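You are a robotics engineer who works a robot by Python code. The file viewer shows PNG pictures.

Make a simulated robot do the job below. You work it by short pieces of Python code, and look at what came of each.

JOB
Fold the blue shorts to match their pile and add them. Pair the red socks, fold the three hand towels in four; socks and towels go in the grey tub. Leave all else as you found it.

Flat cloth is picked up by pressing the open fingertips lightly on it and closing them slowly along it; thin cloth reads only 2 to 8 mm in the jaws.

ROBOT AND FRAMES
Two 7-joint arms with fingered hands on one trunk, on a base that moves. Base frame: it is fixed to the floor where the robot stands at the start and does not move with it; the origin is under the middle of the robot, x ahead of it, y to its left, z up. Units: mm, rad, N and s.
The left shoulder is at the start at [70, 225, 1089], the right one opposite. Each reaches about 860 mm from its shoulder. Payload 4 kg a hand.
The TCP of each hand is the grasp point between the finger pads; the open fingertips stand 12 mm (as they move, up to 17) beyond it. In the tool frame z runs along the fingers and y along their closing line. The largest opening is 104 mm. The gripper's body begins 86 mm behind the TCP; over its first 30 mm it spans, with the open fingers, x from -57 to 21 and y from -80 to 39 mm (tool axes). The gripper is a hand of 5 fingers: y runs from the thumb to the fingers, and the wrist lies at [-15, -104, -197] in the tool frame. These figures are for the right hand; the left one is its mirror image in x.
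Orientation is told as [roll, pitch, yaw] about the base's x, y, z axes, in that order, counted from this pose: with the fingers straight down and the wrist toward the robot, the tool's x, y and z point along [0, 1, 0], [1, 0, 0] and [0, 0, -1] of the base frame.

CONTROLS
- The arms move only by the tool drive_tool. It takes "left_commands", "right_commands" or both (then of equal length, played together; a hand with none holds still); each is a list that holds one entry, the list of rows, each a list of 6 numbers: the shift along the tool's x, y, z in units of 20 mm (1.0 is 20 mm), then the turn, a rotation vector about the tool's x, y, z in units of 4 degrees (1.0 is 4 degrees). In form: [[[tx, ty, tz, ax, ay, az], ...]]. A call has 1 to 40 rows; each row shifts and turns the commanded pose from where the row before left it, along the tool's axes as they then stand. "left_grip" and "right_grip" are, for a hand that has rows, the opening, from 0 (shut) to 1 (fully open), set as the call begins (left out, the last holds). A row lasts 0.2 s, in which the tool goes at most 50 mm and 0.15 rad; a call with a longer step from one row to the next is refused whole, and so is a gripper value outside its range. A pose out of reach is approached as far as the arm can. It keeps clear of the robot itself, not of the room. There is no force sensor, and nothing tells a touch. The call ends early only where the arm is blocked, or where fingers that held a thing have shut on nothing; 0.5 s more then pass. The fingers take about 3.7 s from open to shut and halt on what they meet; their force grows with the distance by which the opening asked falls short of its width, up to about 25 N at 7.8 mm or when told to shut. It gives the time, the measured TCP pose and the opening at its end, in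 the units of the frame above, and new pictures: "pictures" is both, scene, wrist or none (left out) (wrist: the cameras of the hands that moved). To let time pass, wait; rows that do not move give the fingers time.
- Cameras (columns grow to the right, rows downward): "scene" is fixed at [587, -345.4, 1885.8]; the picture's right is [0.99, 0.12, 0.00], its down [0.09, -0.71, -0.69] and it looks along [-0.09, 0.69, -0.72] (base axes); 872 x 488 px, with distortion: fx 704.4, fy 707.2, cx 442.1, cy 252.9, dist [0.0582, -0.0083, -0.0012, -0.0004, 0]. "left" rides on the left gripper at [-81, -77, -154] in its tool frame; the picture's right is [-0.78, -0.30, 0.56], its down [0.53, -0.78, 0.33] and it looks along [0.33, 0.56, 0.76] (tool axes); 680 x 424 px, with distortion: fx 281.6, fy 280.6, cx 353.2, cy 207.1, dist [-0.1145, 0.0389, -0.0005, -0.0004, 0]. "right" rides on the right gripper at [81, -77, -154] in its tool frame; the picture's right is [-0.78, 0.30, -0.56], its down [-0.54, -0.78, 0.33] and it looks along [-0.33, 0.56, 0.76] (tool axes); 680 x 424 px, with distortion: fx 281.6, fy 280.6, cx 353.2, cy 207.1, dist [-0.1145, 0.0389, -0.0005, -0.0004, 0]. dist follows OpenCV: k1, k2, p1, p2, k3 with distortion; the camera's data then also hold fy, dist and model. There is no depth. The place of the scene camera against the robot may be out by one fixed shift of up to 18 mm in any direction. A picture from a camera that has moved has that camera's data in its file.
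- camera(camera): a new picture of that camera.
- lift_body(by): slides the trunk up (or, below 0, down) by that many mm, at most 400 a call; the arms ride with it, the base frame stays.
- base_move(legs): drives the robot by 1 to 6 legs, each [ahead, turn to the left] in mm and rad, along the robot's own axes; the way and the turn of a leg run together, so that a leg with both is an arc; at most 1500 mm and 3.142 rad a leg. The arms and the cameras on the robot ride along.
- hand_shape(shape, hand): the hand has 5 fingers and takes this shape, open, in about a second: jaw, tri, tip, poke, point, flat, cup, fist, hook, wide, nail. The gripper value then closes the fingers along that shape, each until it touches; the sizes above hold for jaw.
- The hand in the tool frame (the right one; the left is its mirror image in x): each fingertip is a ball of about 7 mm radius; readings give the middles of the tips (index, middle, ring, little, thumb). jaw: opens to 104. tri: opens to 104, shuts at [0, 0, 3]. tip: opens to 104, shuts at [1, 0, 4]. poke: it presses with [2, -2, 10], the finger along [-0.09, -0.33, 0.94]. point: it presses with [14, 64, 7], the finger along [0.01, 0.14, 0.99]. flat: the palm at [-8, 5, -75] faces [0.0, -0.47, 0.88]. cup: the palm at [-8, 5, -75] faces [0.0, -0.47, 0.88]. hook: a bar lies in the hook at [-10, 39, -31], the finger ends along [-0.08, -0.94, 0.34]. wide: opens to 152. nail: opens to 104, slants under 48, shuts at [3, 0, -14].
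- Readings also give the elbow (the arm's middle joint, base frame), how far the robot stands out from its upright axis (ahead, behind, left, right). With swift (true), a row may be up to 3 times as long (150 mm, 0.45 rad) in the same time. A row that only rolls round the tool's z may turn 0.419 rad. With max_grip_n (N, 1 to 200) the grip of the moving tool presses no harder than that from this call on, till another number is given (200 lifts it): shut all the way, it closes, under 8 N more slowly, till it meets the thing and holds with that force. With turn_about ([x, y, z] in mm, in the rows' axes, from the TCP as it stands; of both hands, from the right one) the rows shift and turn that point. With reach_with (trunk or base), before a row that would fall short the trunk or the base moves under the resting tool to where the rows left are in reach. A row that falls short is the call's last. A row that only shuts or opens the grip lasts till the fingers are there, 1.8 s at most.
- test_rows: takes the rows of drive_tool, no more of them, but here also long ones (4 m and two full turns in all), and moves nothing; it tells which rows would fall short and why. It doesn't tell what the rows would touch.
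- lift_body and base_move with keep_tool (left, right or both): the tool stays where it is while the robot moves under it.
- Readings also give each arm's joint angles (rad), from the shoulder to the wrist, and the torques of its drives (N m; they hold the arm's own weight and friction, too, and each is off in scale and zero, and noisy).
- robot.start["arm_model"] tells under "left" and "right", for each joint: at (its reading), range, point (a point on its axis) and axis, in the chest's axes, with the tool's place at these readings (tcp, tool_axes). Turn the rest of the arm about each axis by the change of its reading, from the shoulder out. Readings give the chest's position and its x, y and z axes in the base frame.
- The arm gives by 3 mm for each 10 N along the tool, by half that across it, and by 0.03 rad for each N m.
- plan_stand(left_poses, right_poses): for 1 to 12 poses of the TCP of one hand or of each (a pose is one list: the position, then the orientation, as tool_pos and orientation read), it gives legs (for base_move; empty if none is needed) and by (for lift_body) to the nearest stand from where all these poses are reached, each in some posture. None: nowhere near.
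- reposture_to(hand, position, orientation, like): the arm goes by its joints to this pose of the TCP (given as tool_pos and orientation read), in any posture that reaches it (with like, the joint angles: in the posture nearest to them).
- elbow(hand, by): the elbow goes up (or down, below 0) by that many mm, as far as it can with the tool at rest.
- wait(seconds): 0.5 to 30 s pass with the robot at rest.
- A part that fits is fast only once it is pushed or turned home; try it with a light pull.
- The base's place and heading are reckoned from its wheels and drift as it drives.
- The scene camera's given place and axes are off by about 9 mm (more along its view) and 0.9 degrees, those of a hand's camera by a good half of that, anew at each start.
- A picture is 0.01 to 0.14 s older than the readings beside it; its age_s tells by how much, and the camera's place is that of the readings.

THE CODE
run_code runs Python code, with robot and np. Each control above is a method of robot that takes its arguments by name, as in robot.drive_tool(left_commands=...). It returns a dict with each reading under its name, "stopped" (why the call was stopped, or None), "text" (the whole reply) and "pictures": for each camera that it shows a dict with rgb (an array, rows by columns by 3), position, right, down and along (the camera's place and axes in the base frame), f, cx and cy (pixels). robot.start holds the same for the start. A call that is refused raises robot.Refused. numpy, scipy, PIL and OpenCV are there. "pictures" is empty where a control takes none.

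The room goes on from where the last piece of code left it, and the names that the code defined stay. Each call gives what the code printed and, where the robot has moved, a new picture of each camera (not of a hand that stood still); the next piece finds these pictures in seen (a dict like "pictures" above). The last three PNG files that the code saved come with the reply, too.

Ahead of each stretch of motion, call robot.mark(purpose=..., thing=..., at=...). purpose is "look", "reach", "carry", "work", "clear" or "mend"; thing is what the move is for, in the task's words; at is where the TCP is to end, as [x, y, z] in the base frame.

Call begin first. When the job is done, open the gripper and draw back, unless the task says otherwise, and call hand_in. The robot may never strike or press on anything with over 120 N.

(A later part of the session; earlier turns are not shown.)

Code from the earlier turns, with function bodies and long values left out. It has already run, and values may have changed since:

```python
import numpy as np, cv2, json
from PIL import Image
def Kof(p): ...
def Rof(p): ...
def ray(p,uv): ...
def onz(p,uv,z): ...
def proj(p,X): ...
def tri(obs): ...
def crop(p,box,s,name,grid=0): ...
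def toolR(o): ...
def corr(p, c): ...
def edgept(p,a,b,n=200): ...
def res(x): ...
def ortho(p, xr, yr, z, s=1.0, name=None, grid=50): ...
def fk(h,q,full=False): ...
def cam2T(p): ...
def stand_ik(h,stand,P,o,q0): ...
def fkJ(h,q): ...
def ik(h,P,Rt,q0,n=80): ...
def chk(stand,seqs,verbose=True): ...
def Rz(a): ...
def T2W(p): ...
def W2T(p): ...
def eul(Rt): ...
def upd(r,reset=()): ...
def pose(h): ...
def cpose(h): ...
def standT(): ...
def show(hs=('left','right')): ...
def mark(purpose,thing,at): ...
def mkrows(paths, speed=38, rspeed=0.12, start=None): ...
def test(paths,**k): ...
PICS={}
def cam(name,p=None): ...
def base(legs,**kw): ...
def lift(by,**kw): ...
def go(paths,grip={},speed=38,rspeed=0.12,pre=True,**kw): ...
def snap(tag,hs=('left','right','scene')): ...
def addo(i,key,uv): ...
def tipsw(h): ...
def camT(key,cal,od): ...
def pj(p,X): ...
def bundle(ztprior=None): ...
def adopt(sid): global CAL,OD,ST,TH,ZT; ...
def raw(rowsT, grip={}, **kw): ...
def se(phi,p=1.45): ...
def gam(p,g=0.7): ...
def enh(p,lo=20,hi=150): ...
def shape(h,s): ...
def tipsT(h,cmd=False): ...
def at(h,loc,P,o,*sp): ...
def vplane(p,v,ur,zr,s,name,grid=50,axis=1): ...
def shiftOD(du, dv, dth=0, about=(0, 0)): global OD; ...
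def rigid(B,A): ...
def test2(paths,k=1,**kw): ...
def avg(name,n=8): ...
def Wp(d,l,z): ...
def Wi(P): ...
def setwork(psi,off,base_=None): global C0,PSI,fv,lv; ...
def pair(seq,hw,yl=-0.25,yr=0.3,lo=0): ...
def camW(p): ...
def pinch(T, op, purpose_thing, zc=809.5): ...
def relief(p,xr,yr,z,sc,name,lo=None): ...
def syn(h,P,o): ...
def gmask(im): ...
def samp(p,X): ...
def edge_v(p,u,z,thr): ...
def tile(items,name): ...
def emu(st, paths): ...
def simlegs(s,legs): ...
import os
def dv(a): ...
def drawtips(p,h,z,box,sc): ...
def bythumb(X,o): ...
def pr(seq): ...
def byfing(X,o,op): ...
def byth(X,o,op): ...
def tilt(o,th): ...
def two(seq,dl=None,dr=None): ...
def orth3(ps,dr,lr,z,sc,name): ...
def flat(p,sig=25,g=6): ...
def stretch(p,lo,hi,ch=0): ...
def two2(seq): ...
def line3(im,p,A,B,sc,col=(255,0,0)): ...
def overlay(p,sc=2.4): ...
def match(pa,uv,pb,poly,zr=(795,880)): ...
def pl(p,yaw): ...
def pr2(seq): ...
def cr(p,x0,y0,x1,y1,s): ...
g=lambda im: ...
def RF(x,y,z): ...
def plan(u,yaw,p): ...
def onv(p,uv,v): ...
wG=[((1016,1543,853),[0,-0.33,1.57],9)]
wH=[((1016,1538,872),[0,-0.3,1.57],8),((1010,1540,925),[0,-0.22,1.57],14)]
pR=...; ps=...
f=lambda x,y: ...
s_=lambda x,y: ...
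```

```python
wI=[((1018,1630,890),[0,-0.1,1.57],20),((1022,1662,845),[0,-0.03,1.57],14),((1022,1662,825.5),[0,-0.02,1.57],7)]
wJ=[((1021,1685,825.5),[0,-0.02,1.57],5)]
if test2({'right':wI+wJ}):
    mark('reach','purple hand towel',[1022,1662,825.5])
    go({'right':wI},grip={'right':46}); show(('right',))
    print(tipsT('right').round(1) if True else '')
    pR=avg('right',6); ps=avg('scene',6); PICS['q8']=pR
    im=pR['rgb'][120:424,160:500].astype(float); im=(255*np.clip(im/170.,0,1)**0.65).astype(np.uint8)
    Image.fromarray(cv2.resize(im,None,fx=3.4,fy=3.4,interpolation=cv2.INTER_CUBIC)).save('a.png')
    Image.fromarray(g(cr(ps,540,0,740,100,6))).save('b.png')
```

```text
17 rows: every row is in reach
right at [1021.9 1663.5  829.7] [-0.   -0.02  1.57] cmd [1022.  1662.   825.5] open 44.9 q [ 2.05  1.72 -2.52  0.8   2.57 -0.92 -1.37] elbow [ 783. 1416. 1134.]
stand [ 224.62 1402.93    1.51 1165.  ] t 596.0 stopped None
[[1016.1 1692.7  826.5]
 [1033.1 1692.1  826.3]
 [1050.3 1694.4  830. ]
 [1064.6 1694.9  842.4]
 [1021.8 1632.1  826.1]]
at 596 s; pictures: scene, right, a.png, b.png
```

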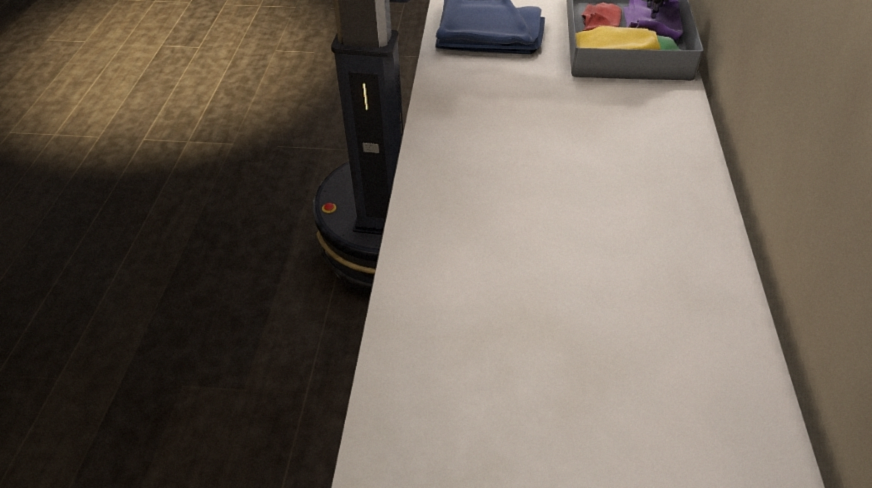

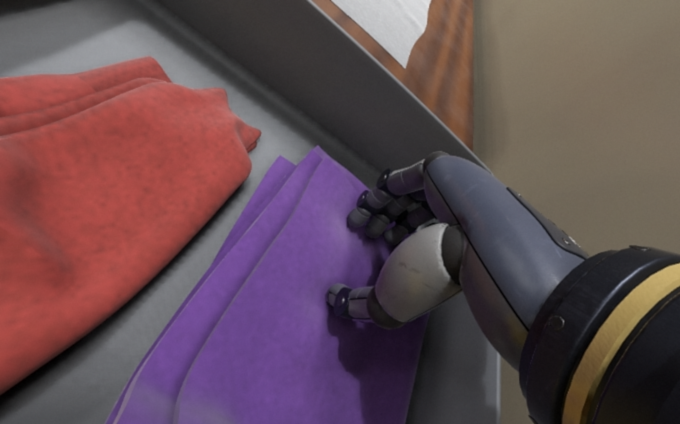

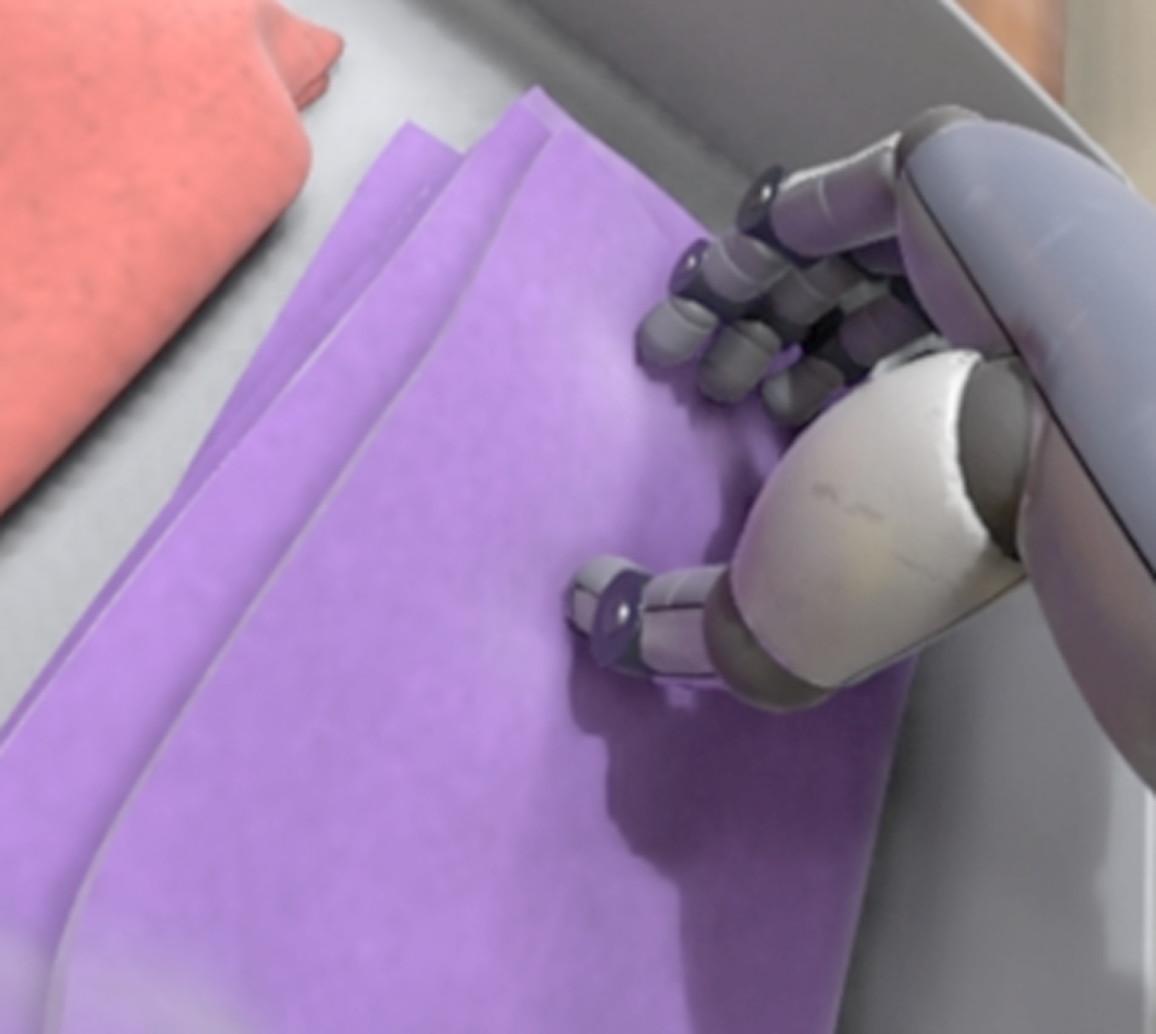

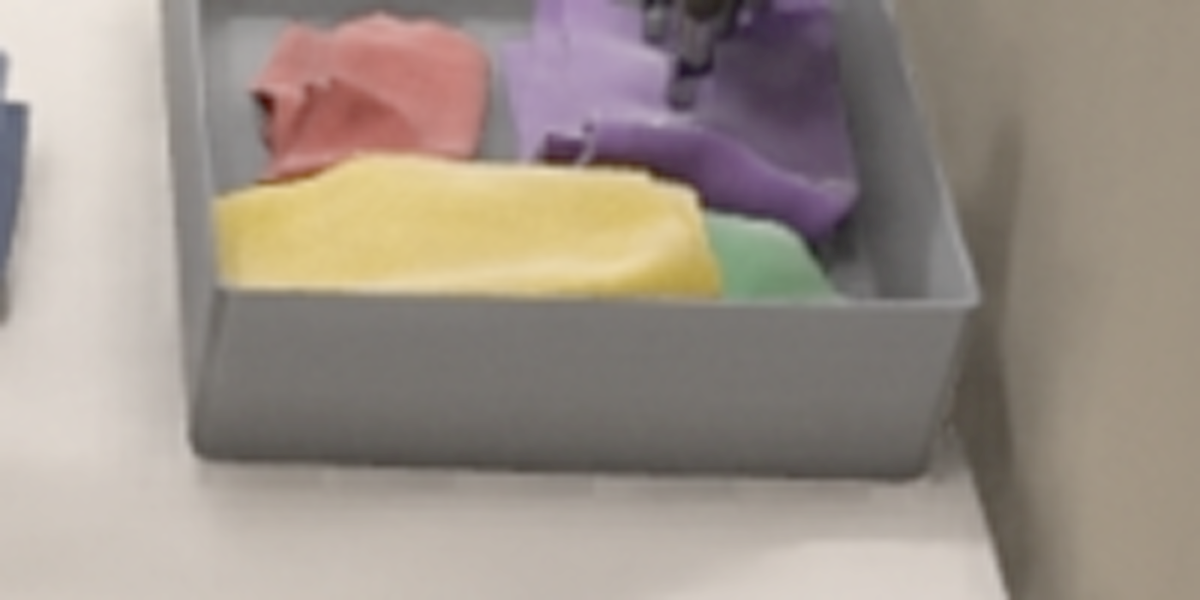

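```python
mark('work','purple hand towel',[1021,1687,828.5])
go({'right':[((1022,1665,828.3),[0,-0.02,1.57],4),((1021,1687,828.3),[0,-0.02,1.57],5)]}); show(('right',))
pR=avg('right',6); ps=avg('scene',6); PICS['q9']=pR
im=pR['rgb'][120:424,160:500].astype(float); im=(255*np.clip(im/170.,0,1)**0.65).astype(np.uint8)
Image.fromarray(cv2.resize(im,None,fx=3.4,fy=3.4,interpolation=cv2.INTER_CUBIC)).save('a.png')
Image.fromarray(g(cr(ps,540,0,740,100,6))).save('b.png')
a=ortho(gam(PICS['q8'],0.65),(880,1130),(1560,1800),815,3,'t.png',25); A=np.array(Image.open('t.png')); b=ortho(gam(pR,0.65),(880,1130),(1560,1800),815,3,'t.png',25); B=np.array(Image.open('t.png')); os.remove('t.png')
Image.fromarray(np.hstack([A,B])).save('c.png')
```

```text
right at [1021.3 1687.5  830.4] [-0.   -0.02  1.57] cmd [1021.  1687.   828.3] open 45.8 q [ 1.95  1.62 -2.58  0.77  2.78 -0.89 -1.42] elbow [ 786. 1443. 1147.]
stand [ 224.62 1402.93    1.51 1164.9 ] t 597.9 stopped None
at 598 s; pictures: scene, right, a.png, b.png, c.png
```

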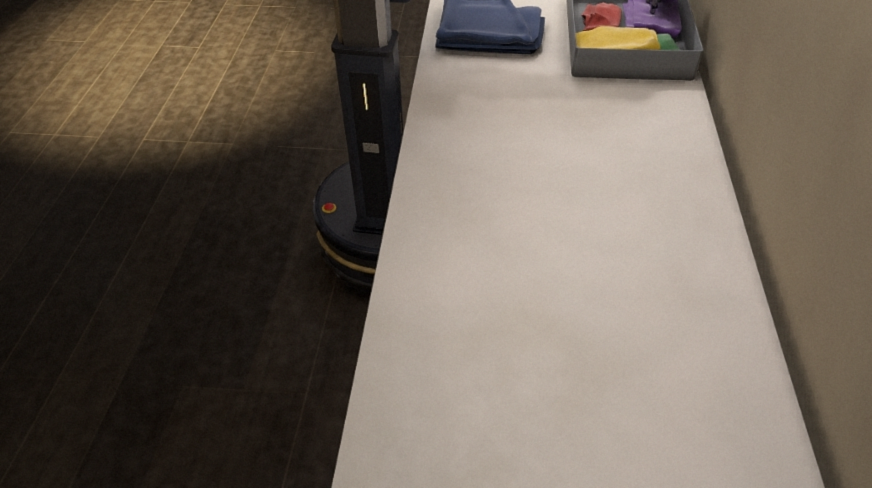

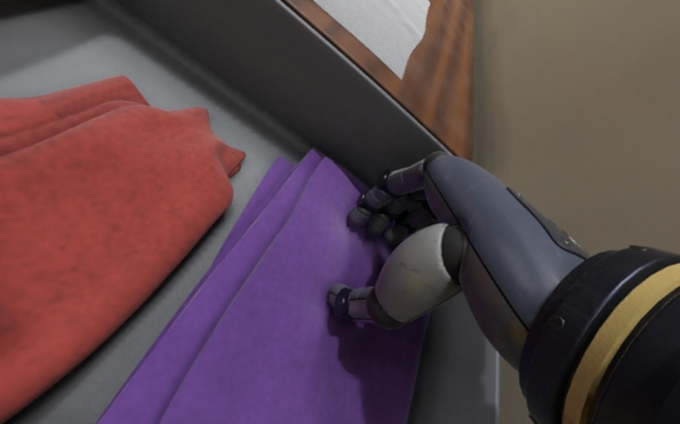

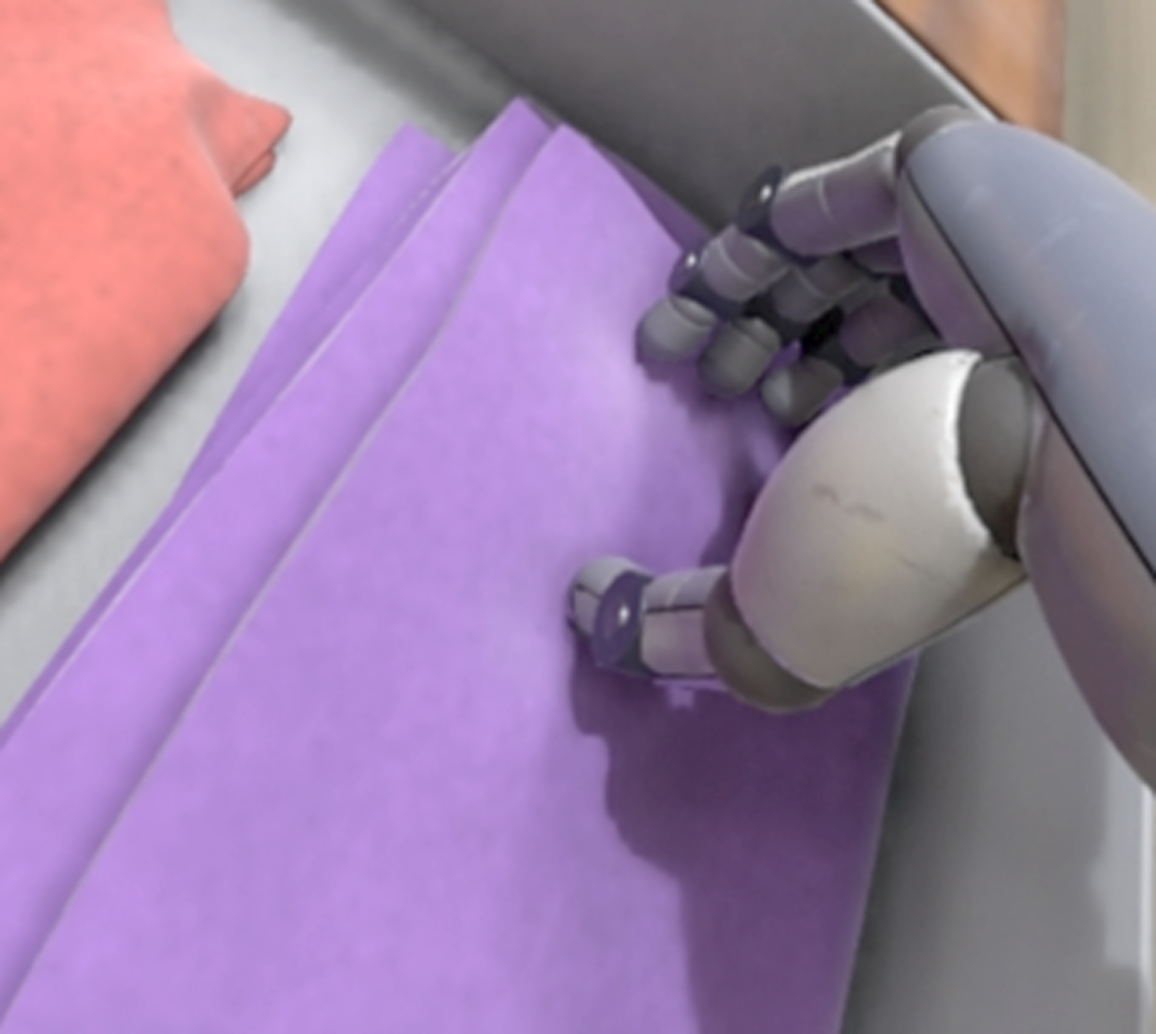

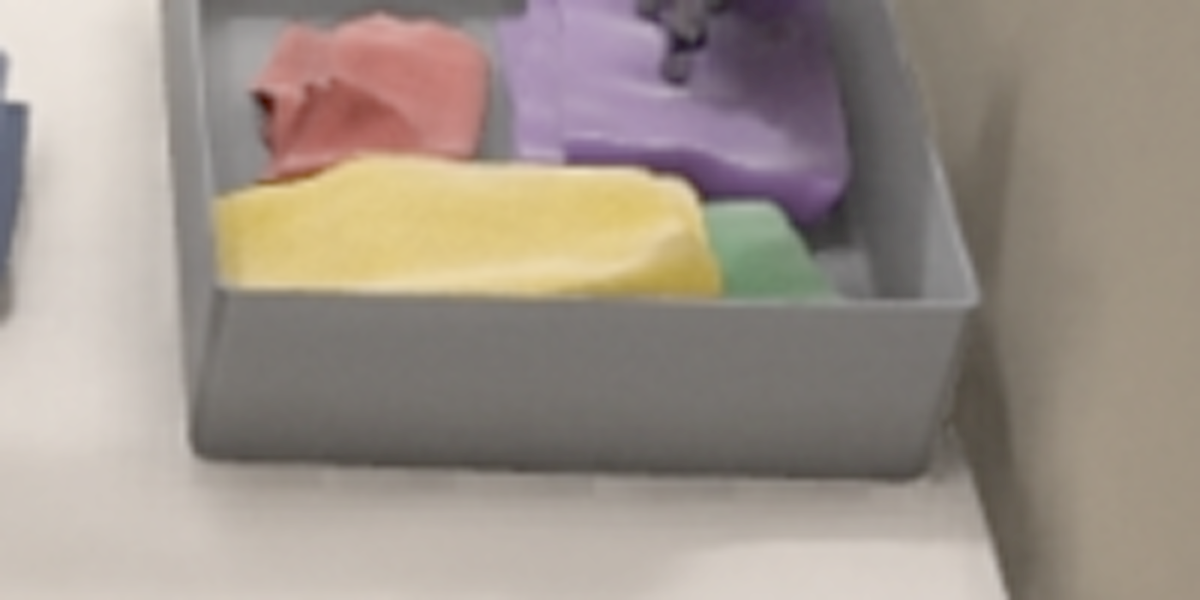

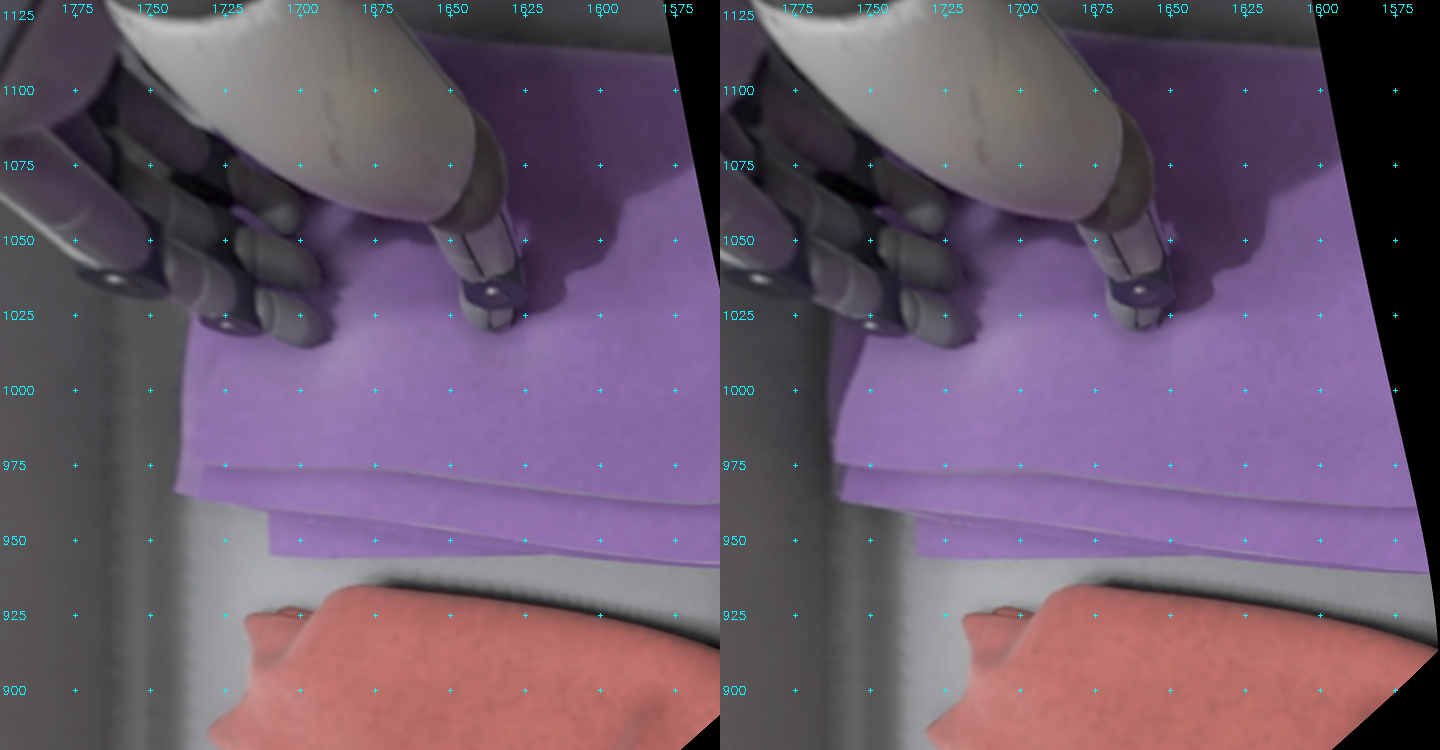

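```python
wK=[((1019,1683,860),[0,-0.02,1.57],9),((1010,1620,950),[0,0.0,1.57],22),((985,1540,1040),[0,0.15,1.57],26)]
if test2({'right':wK+[((700,1520,1080),[0,0.1,1.57])]}):
    mark('clear','purple hand towel',[985,1540,1040])
    go({'right':wK},grip={'right':60}); show(('right',))
    pR=avg('right',8); ps=avg('scene',8); PICS['q10']=pR
    Image.fromarray(overlay(gam(pR,0.8),2.2)).save('a.png')
    Image.fromarray(g(cr(ps,420,0,740,100,5))).save('b.png')
    ortho(gam(pR,0.75),(760,1130),(1320,1800),825,2.4,'c.png',25)
```

```text
24 rows: every row is in reach
right at [ 984.2 1540.3 1040.1] [-0.    0.15  1.57] cmd [ 985. 1540. 1040.] open 58.0 q [ 1.57  2.07 -1.29  1.22  1.86 -1.52 -0.88] elbow [ 748. 1302. 1171.]
stand [ 224.62 1402.93    1.51 1165.5 ] t 601.4 stopped None
at 601 s; pictures: scene, right, a.png, b.png, c.png
```

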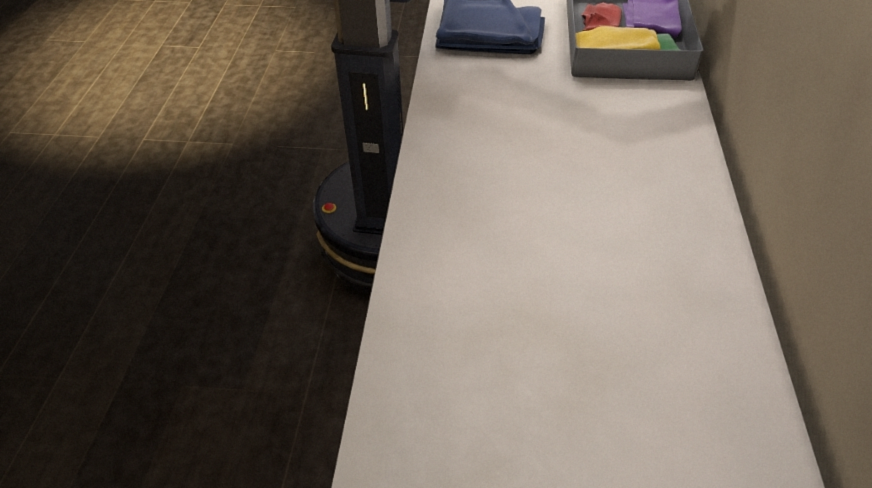

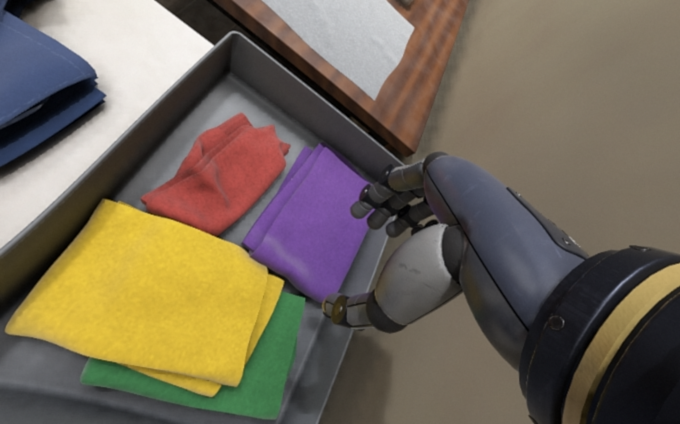

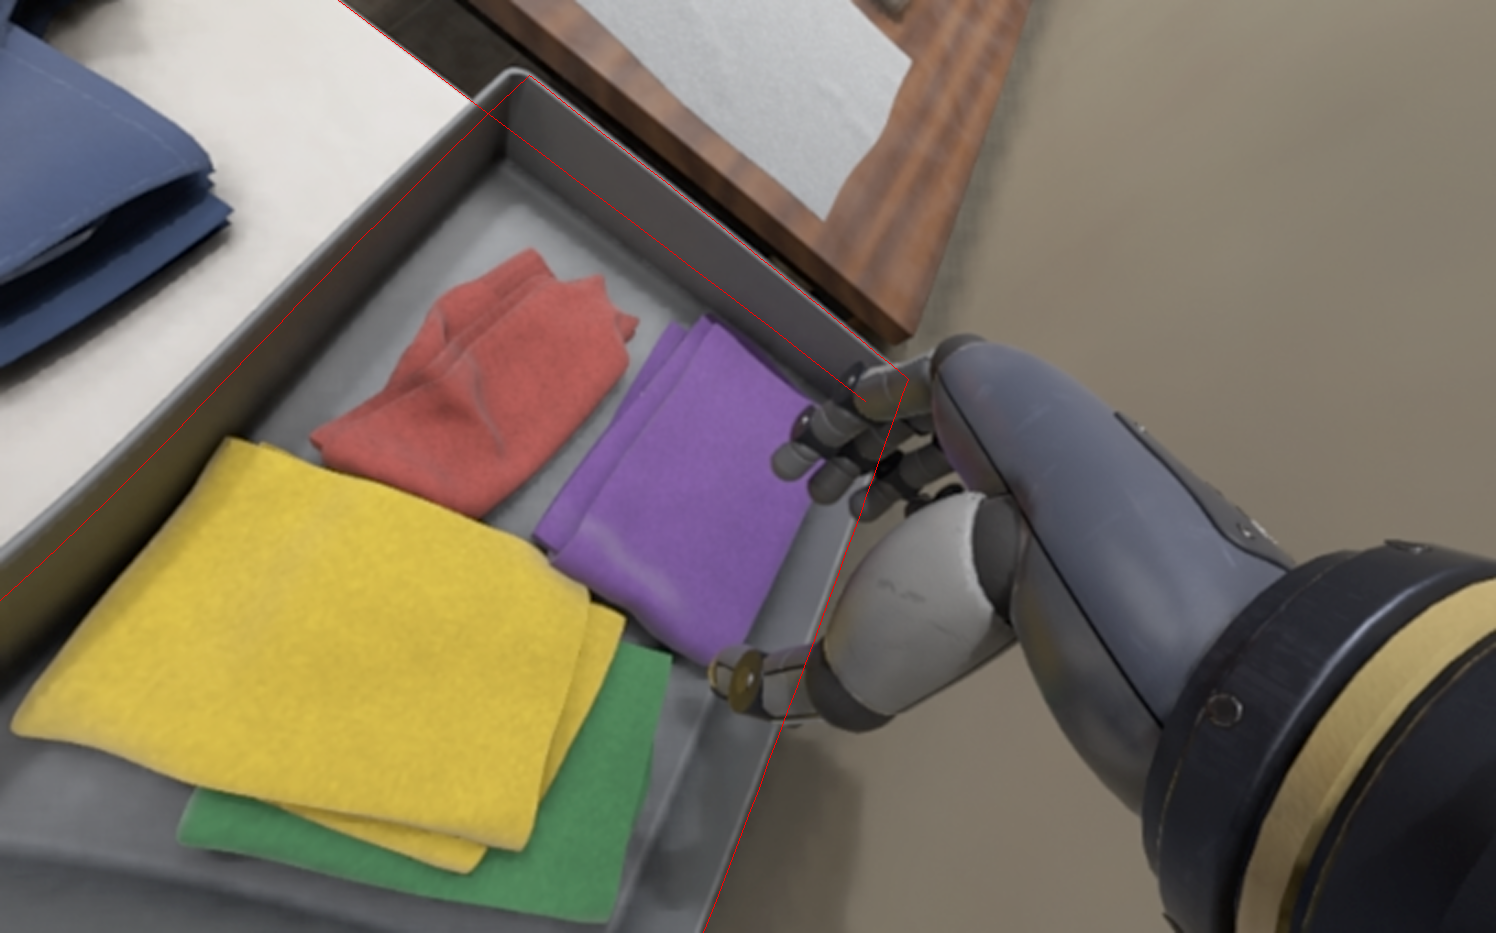

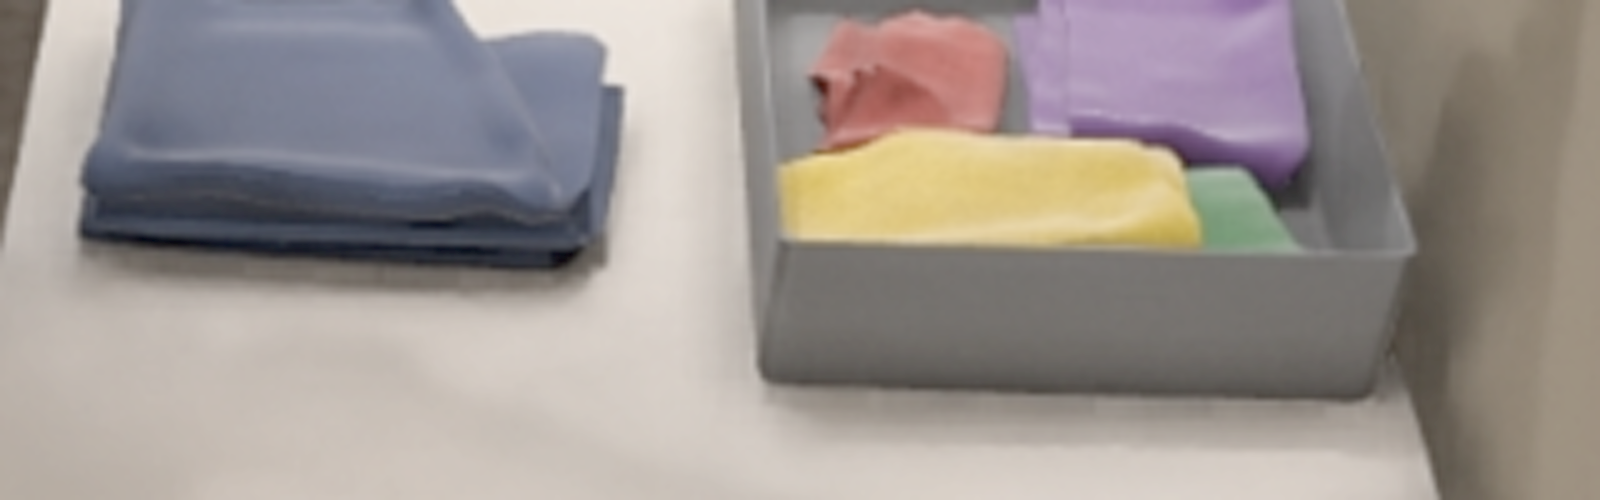

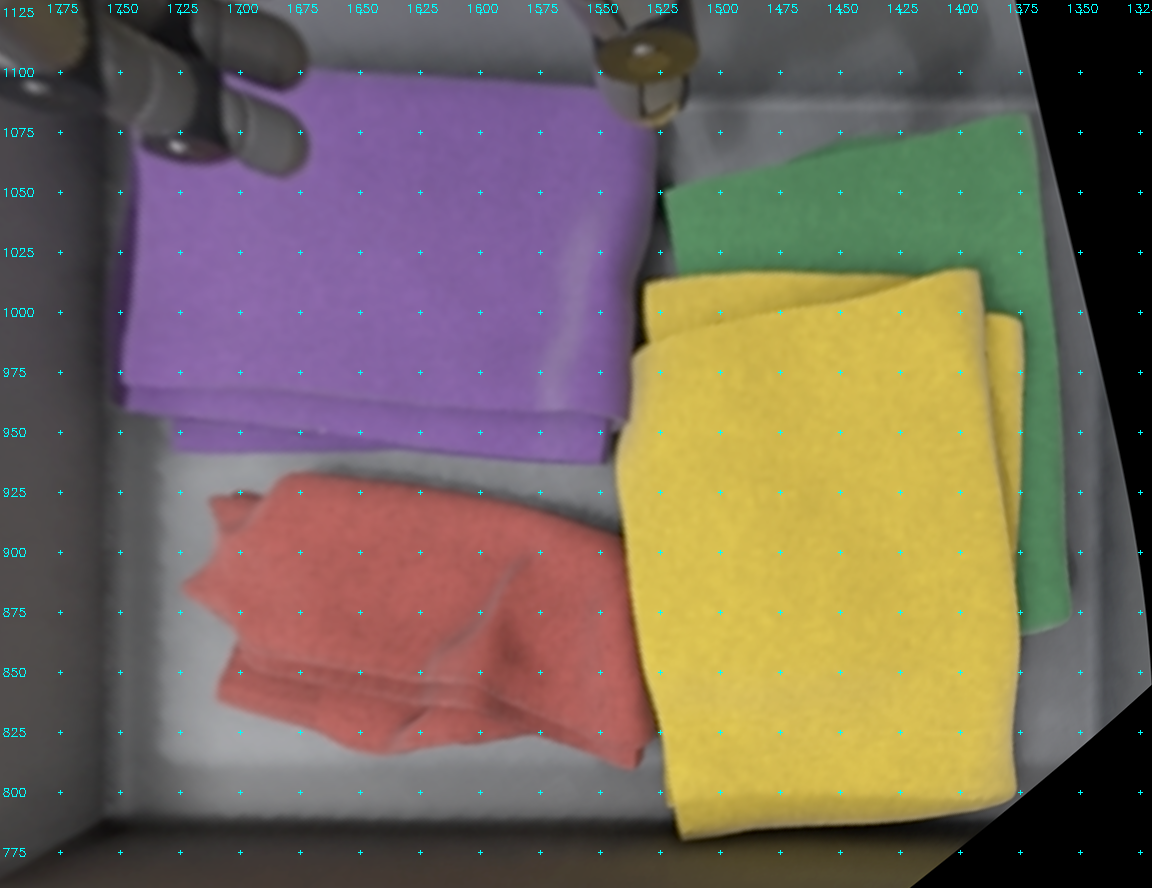

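```python
pl_,ol_=cpose('left')
wL={'right':[((850,1500,1085),[0,0.15,1.57],30),((690,1520,1100),[0,0.15,1.55],30)],
    'left':[(pl_+[10,-25,5],None),(pl_+[20,-50,10],None)]}
if test2(wL):
    mark('clear','hands',[690,1520,1100])
    go(wL,grip={'right':104,'left':104})
    robot.wait(seconds=1.5)
    show()
    pR=avg('right',8); ps=avg('scene',8); PICS['q11']=pR
    Image.fromarray(overlay(gam(pR,0.8),2.2)).save('a.png')
    s0=robot.start['pictures']['scene']['rgb']
    Image.fromarray(np.vstack([s0,ps['rgb']])).save('b.png')
    ortho(gam(pR,0.75),(340,1130),(1300,1820),855,1.6,'c.png',50)
```

```text
12 rows: every row is in reach
left at [-112.9 1827.4  990. ] [-0.    0.    1.06] cmd [-113.1 1826.7  990.4] open 103.0 q [ 1.49  1.74 -1.42  2.23  1.6  -0.97  0.04] elbow [-323. 1470. 1172.]
right at [ 689.4 1521.6 1099.5] [0.   0.15 1.55] cmd [ 690. 1520. 1100.] open 95.7 q [ 1.77  2.48 -0.99  2.35  2.04 -1.69 -0.07] elbow [ 659. 1201. 1127.]
stand [ 224.62 1402.93    1.51 1165.9 ] t 604.3 stopped None
at 609 s; pictures: scene, right, left, a.png, b.png, c.png
```

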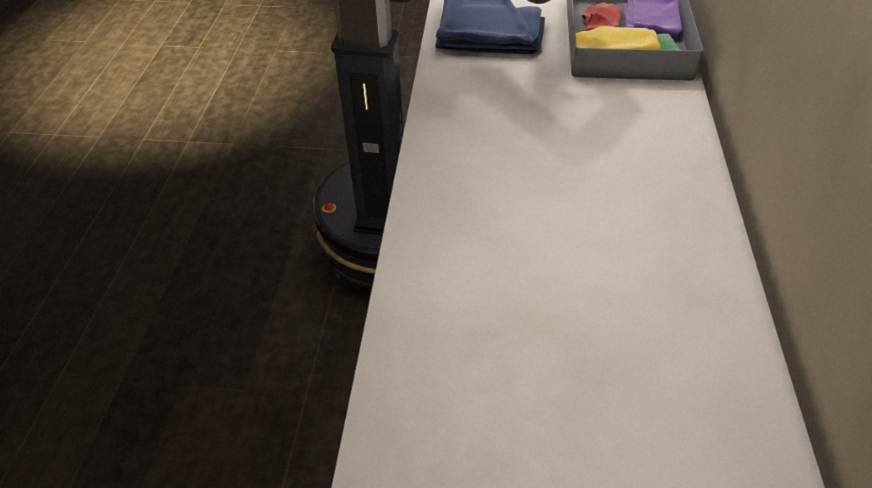

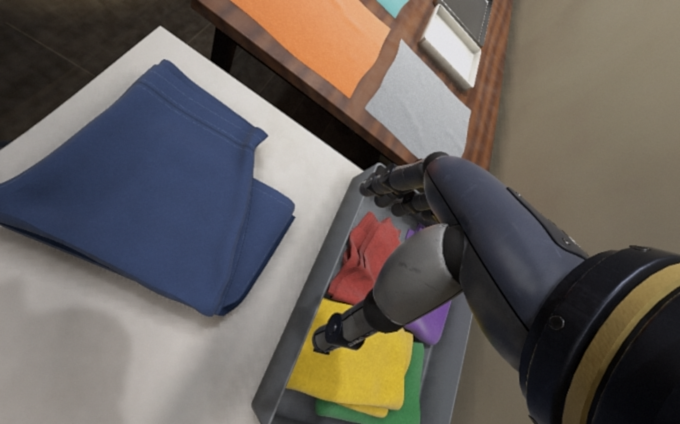

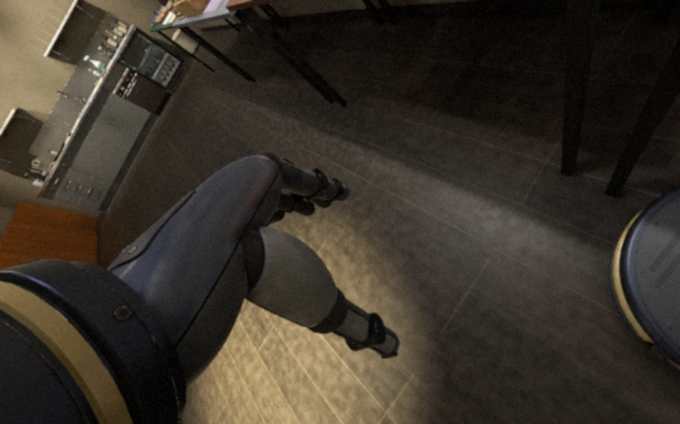

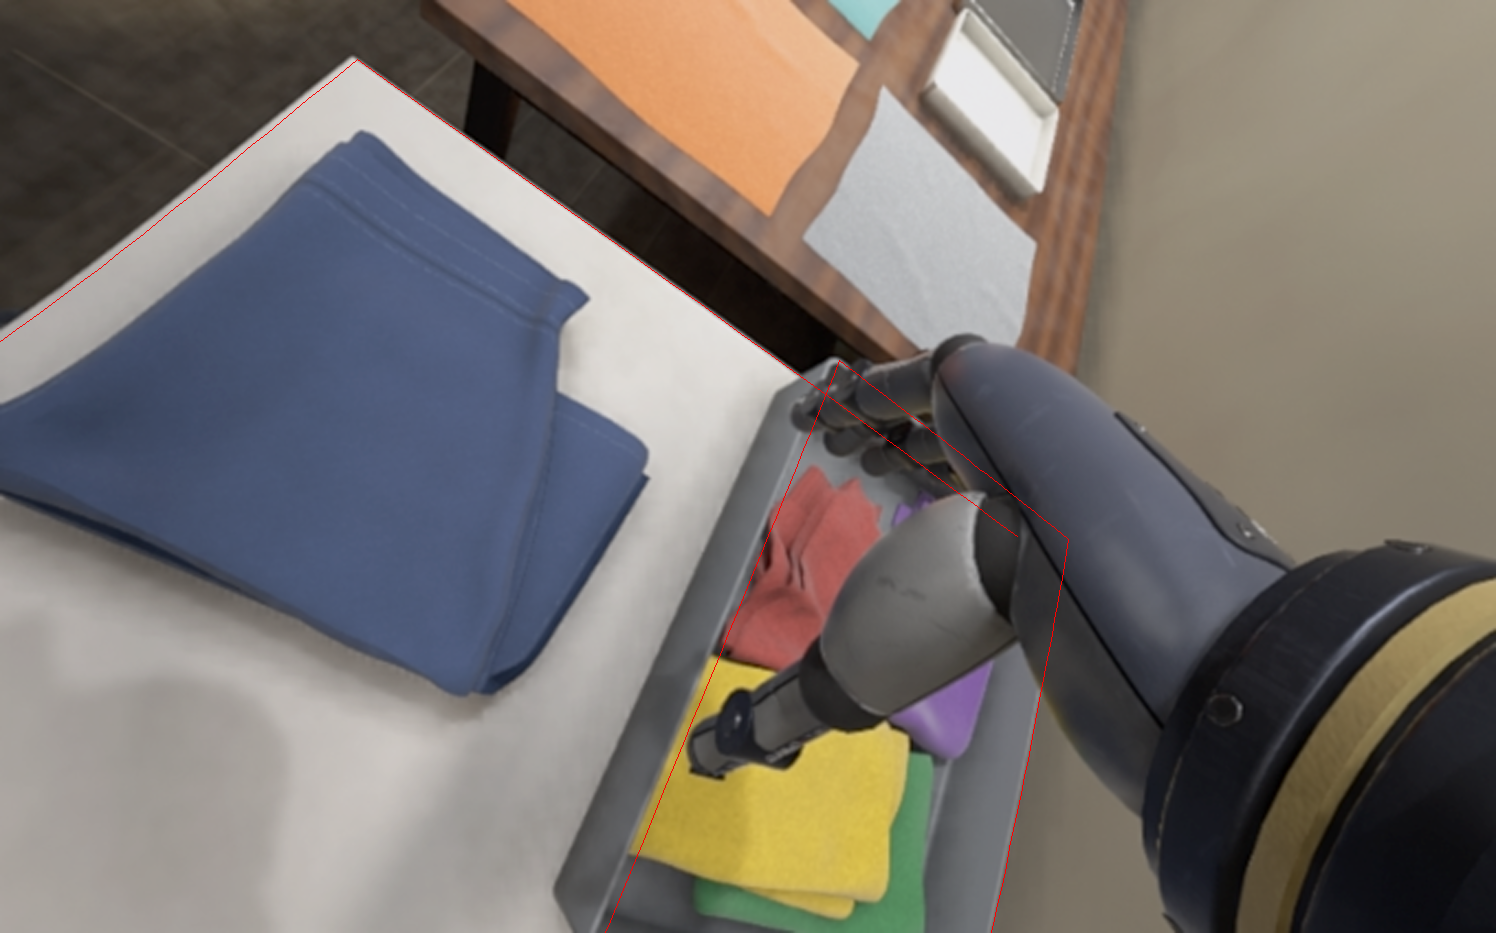

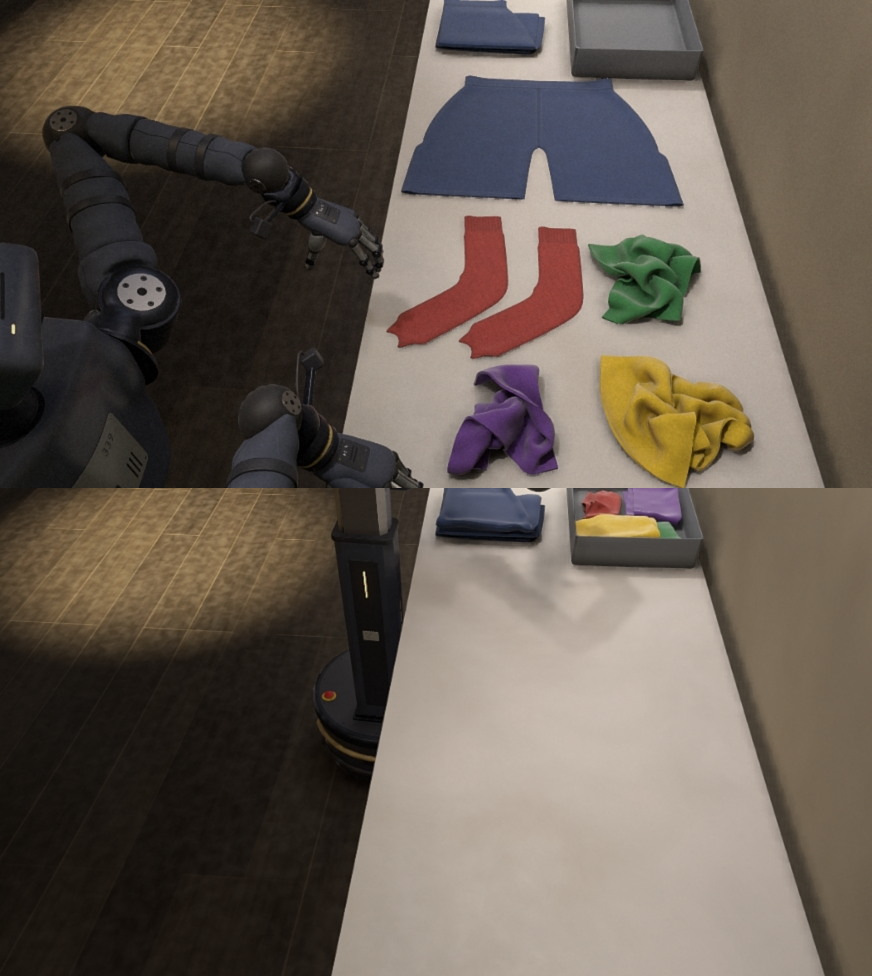

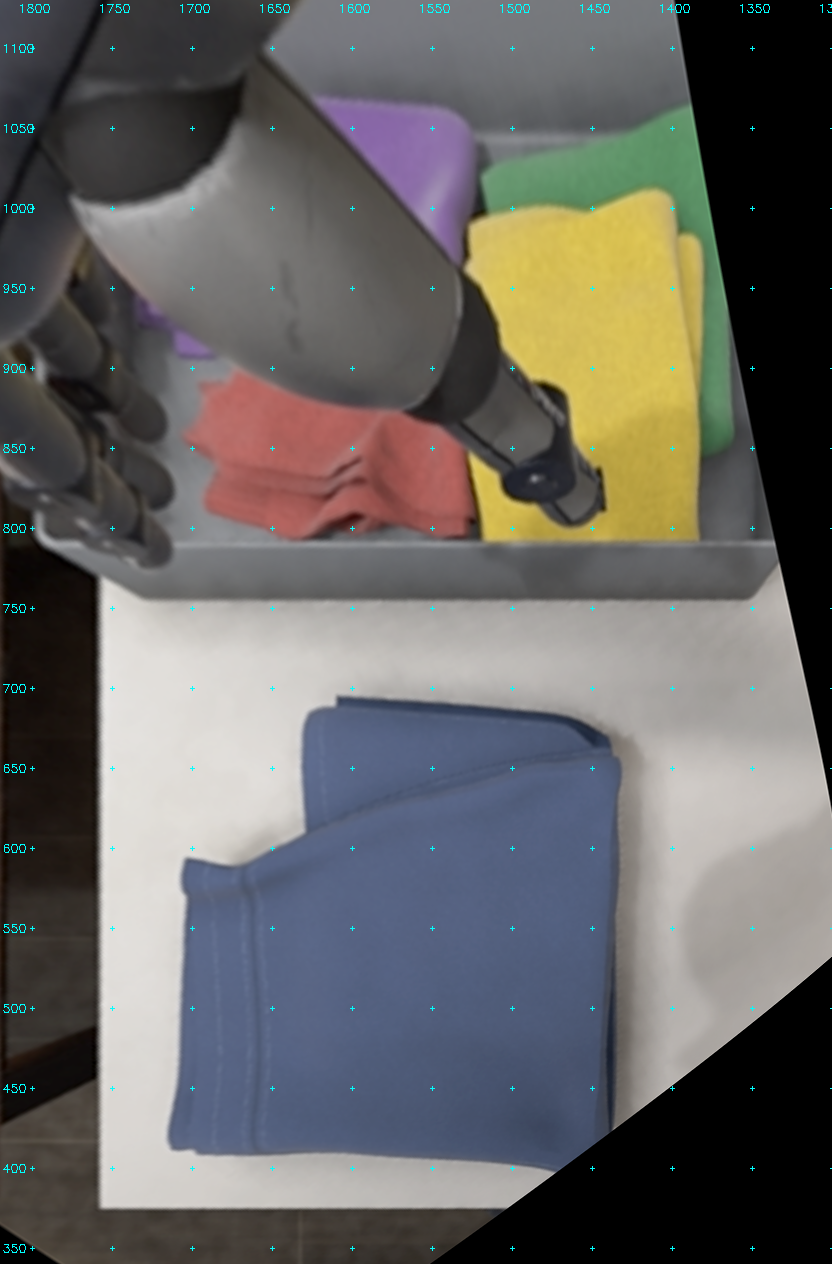

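Request:
hand_in()

```text
Handed in.
```

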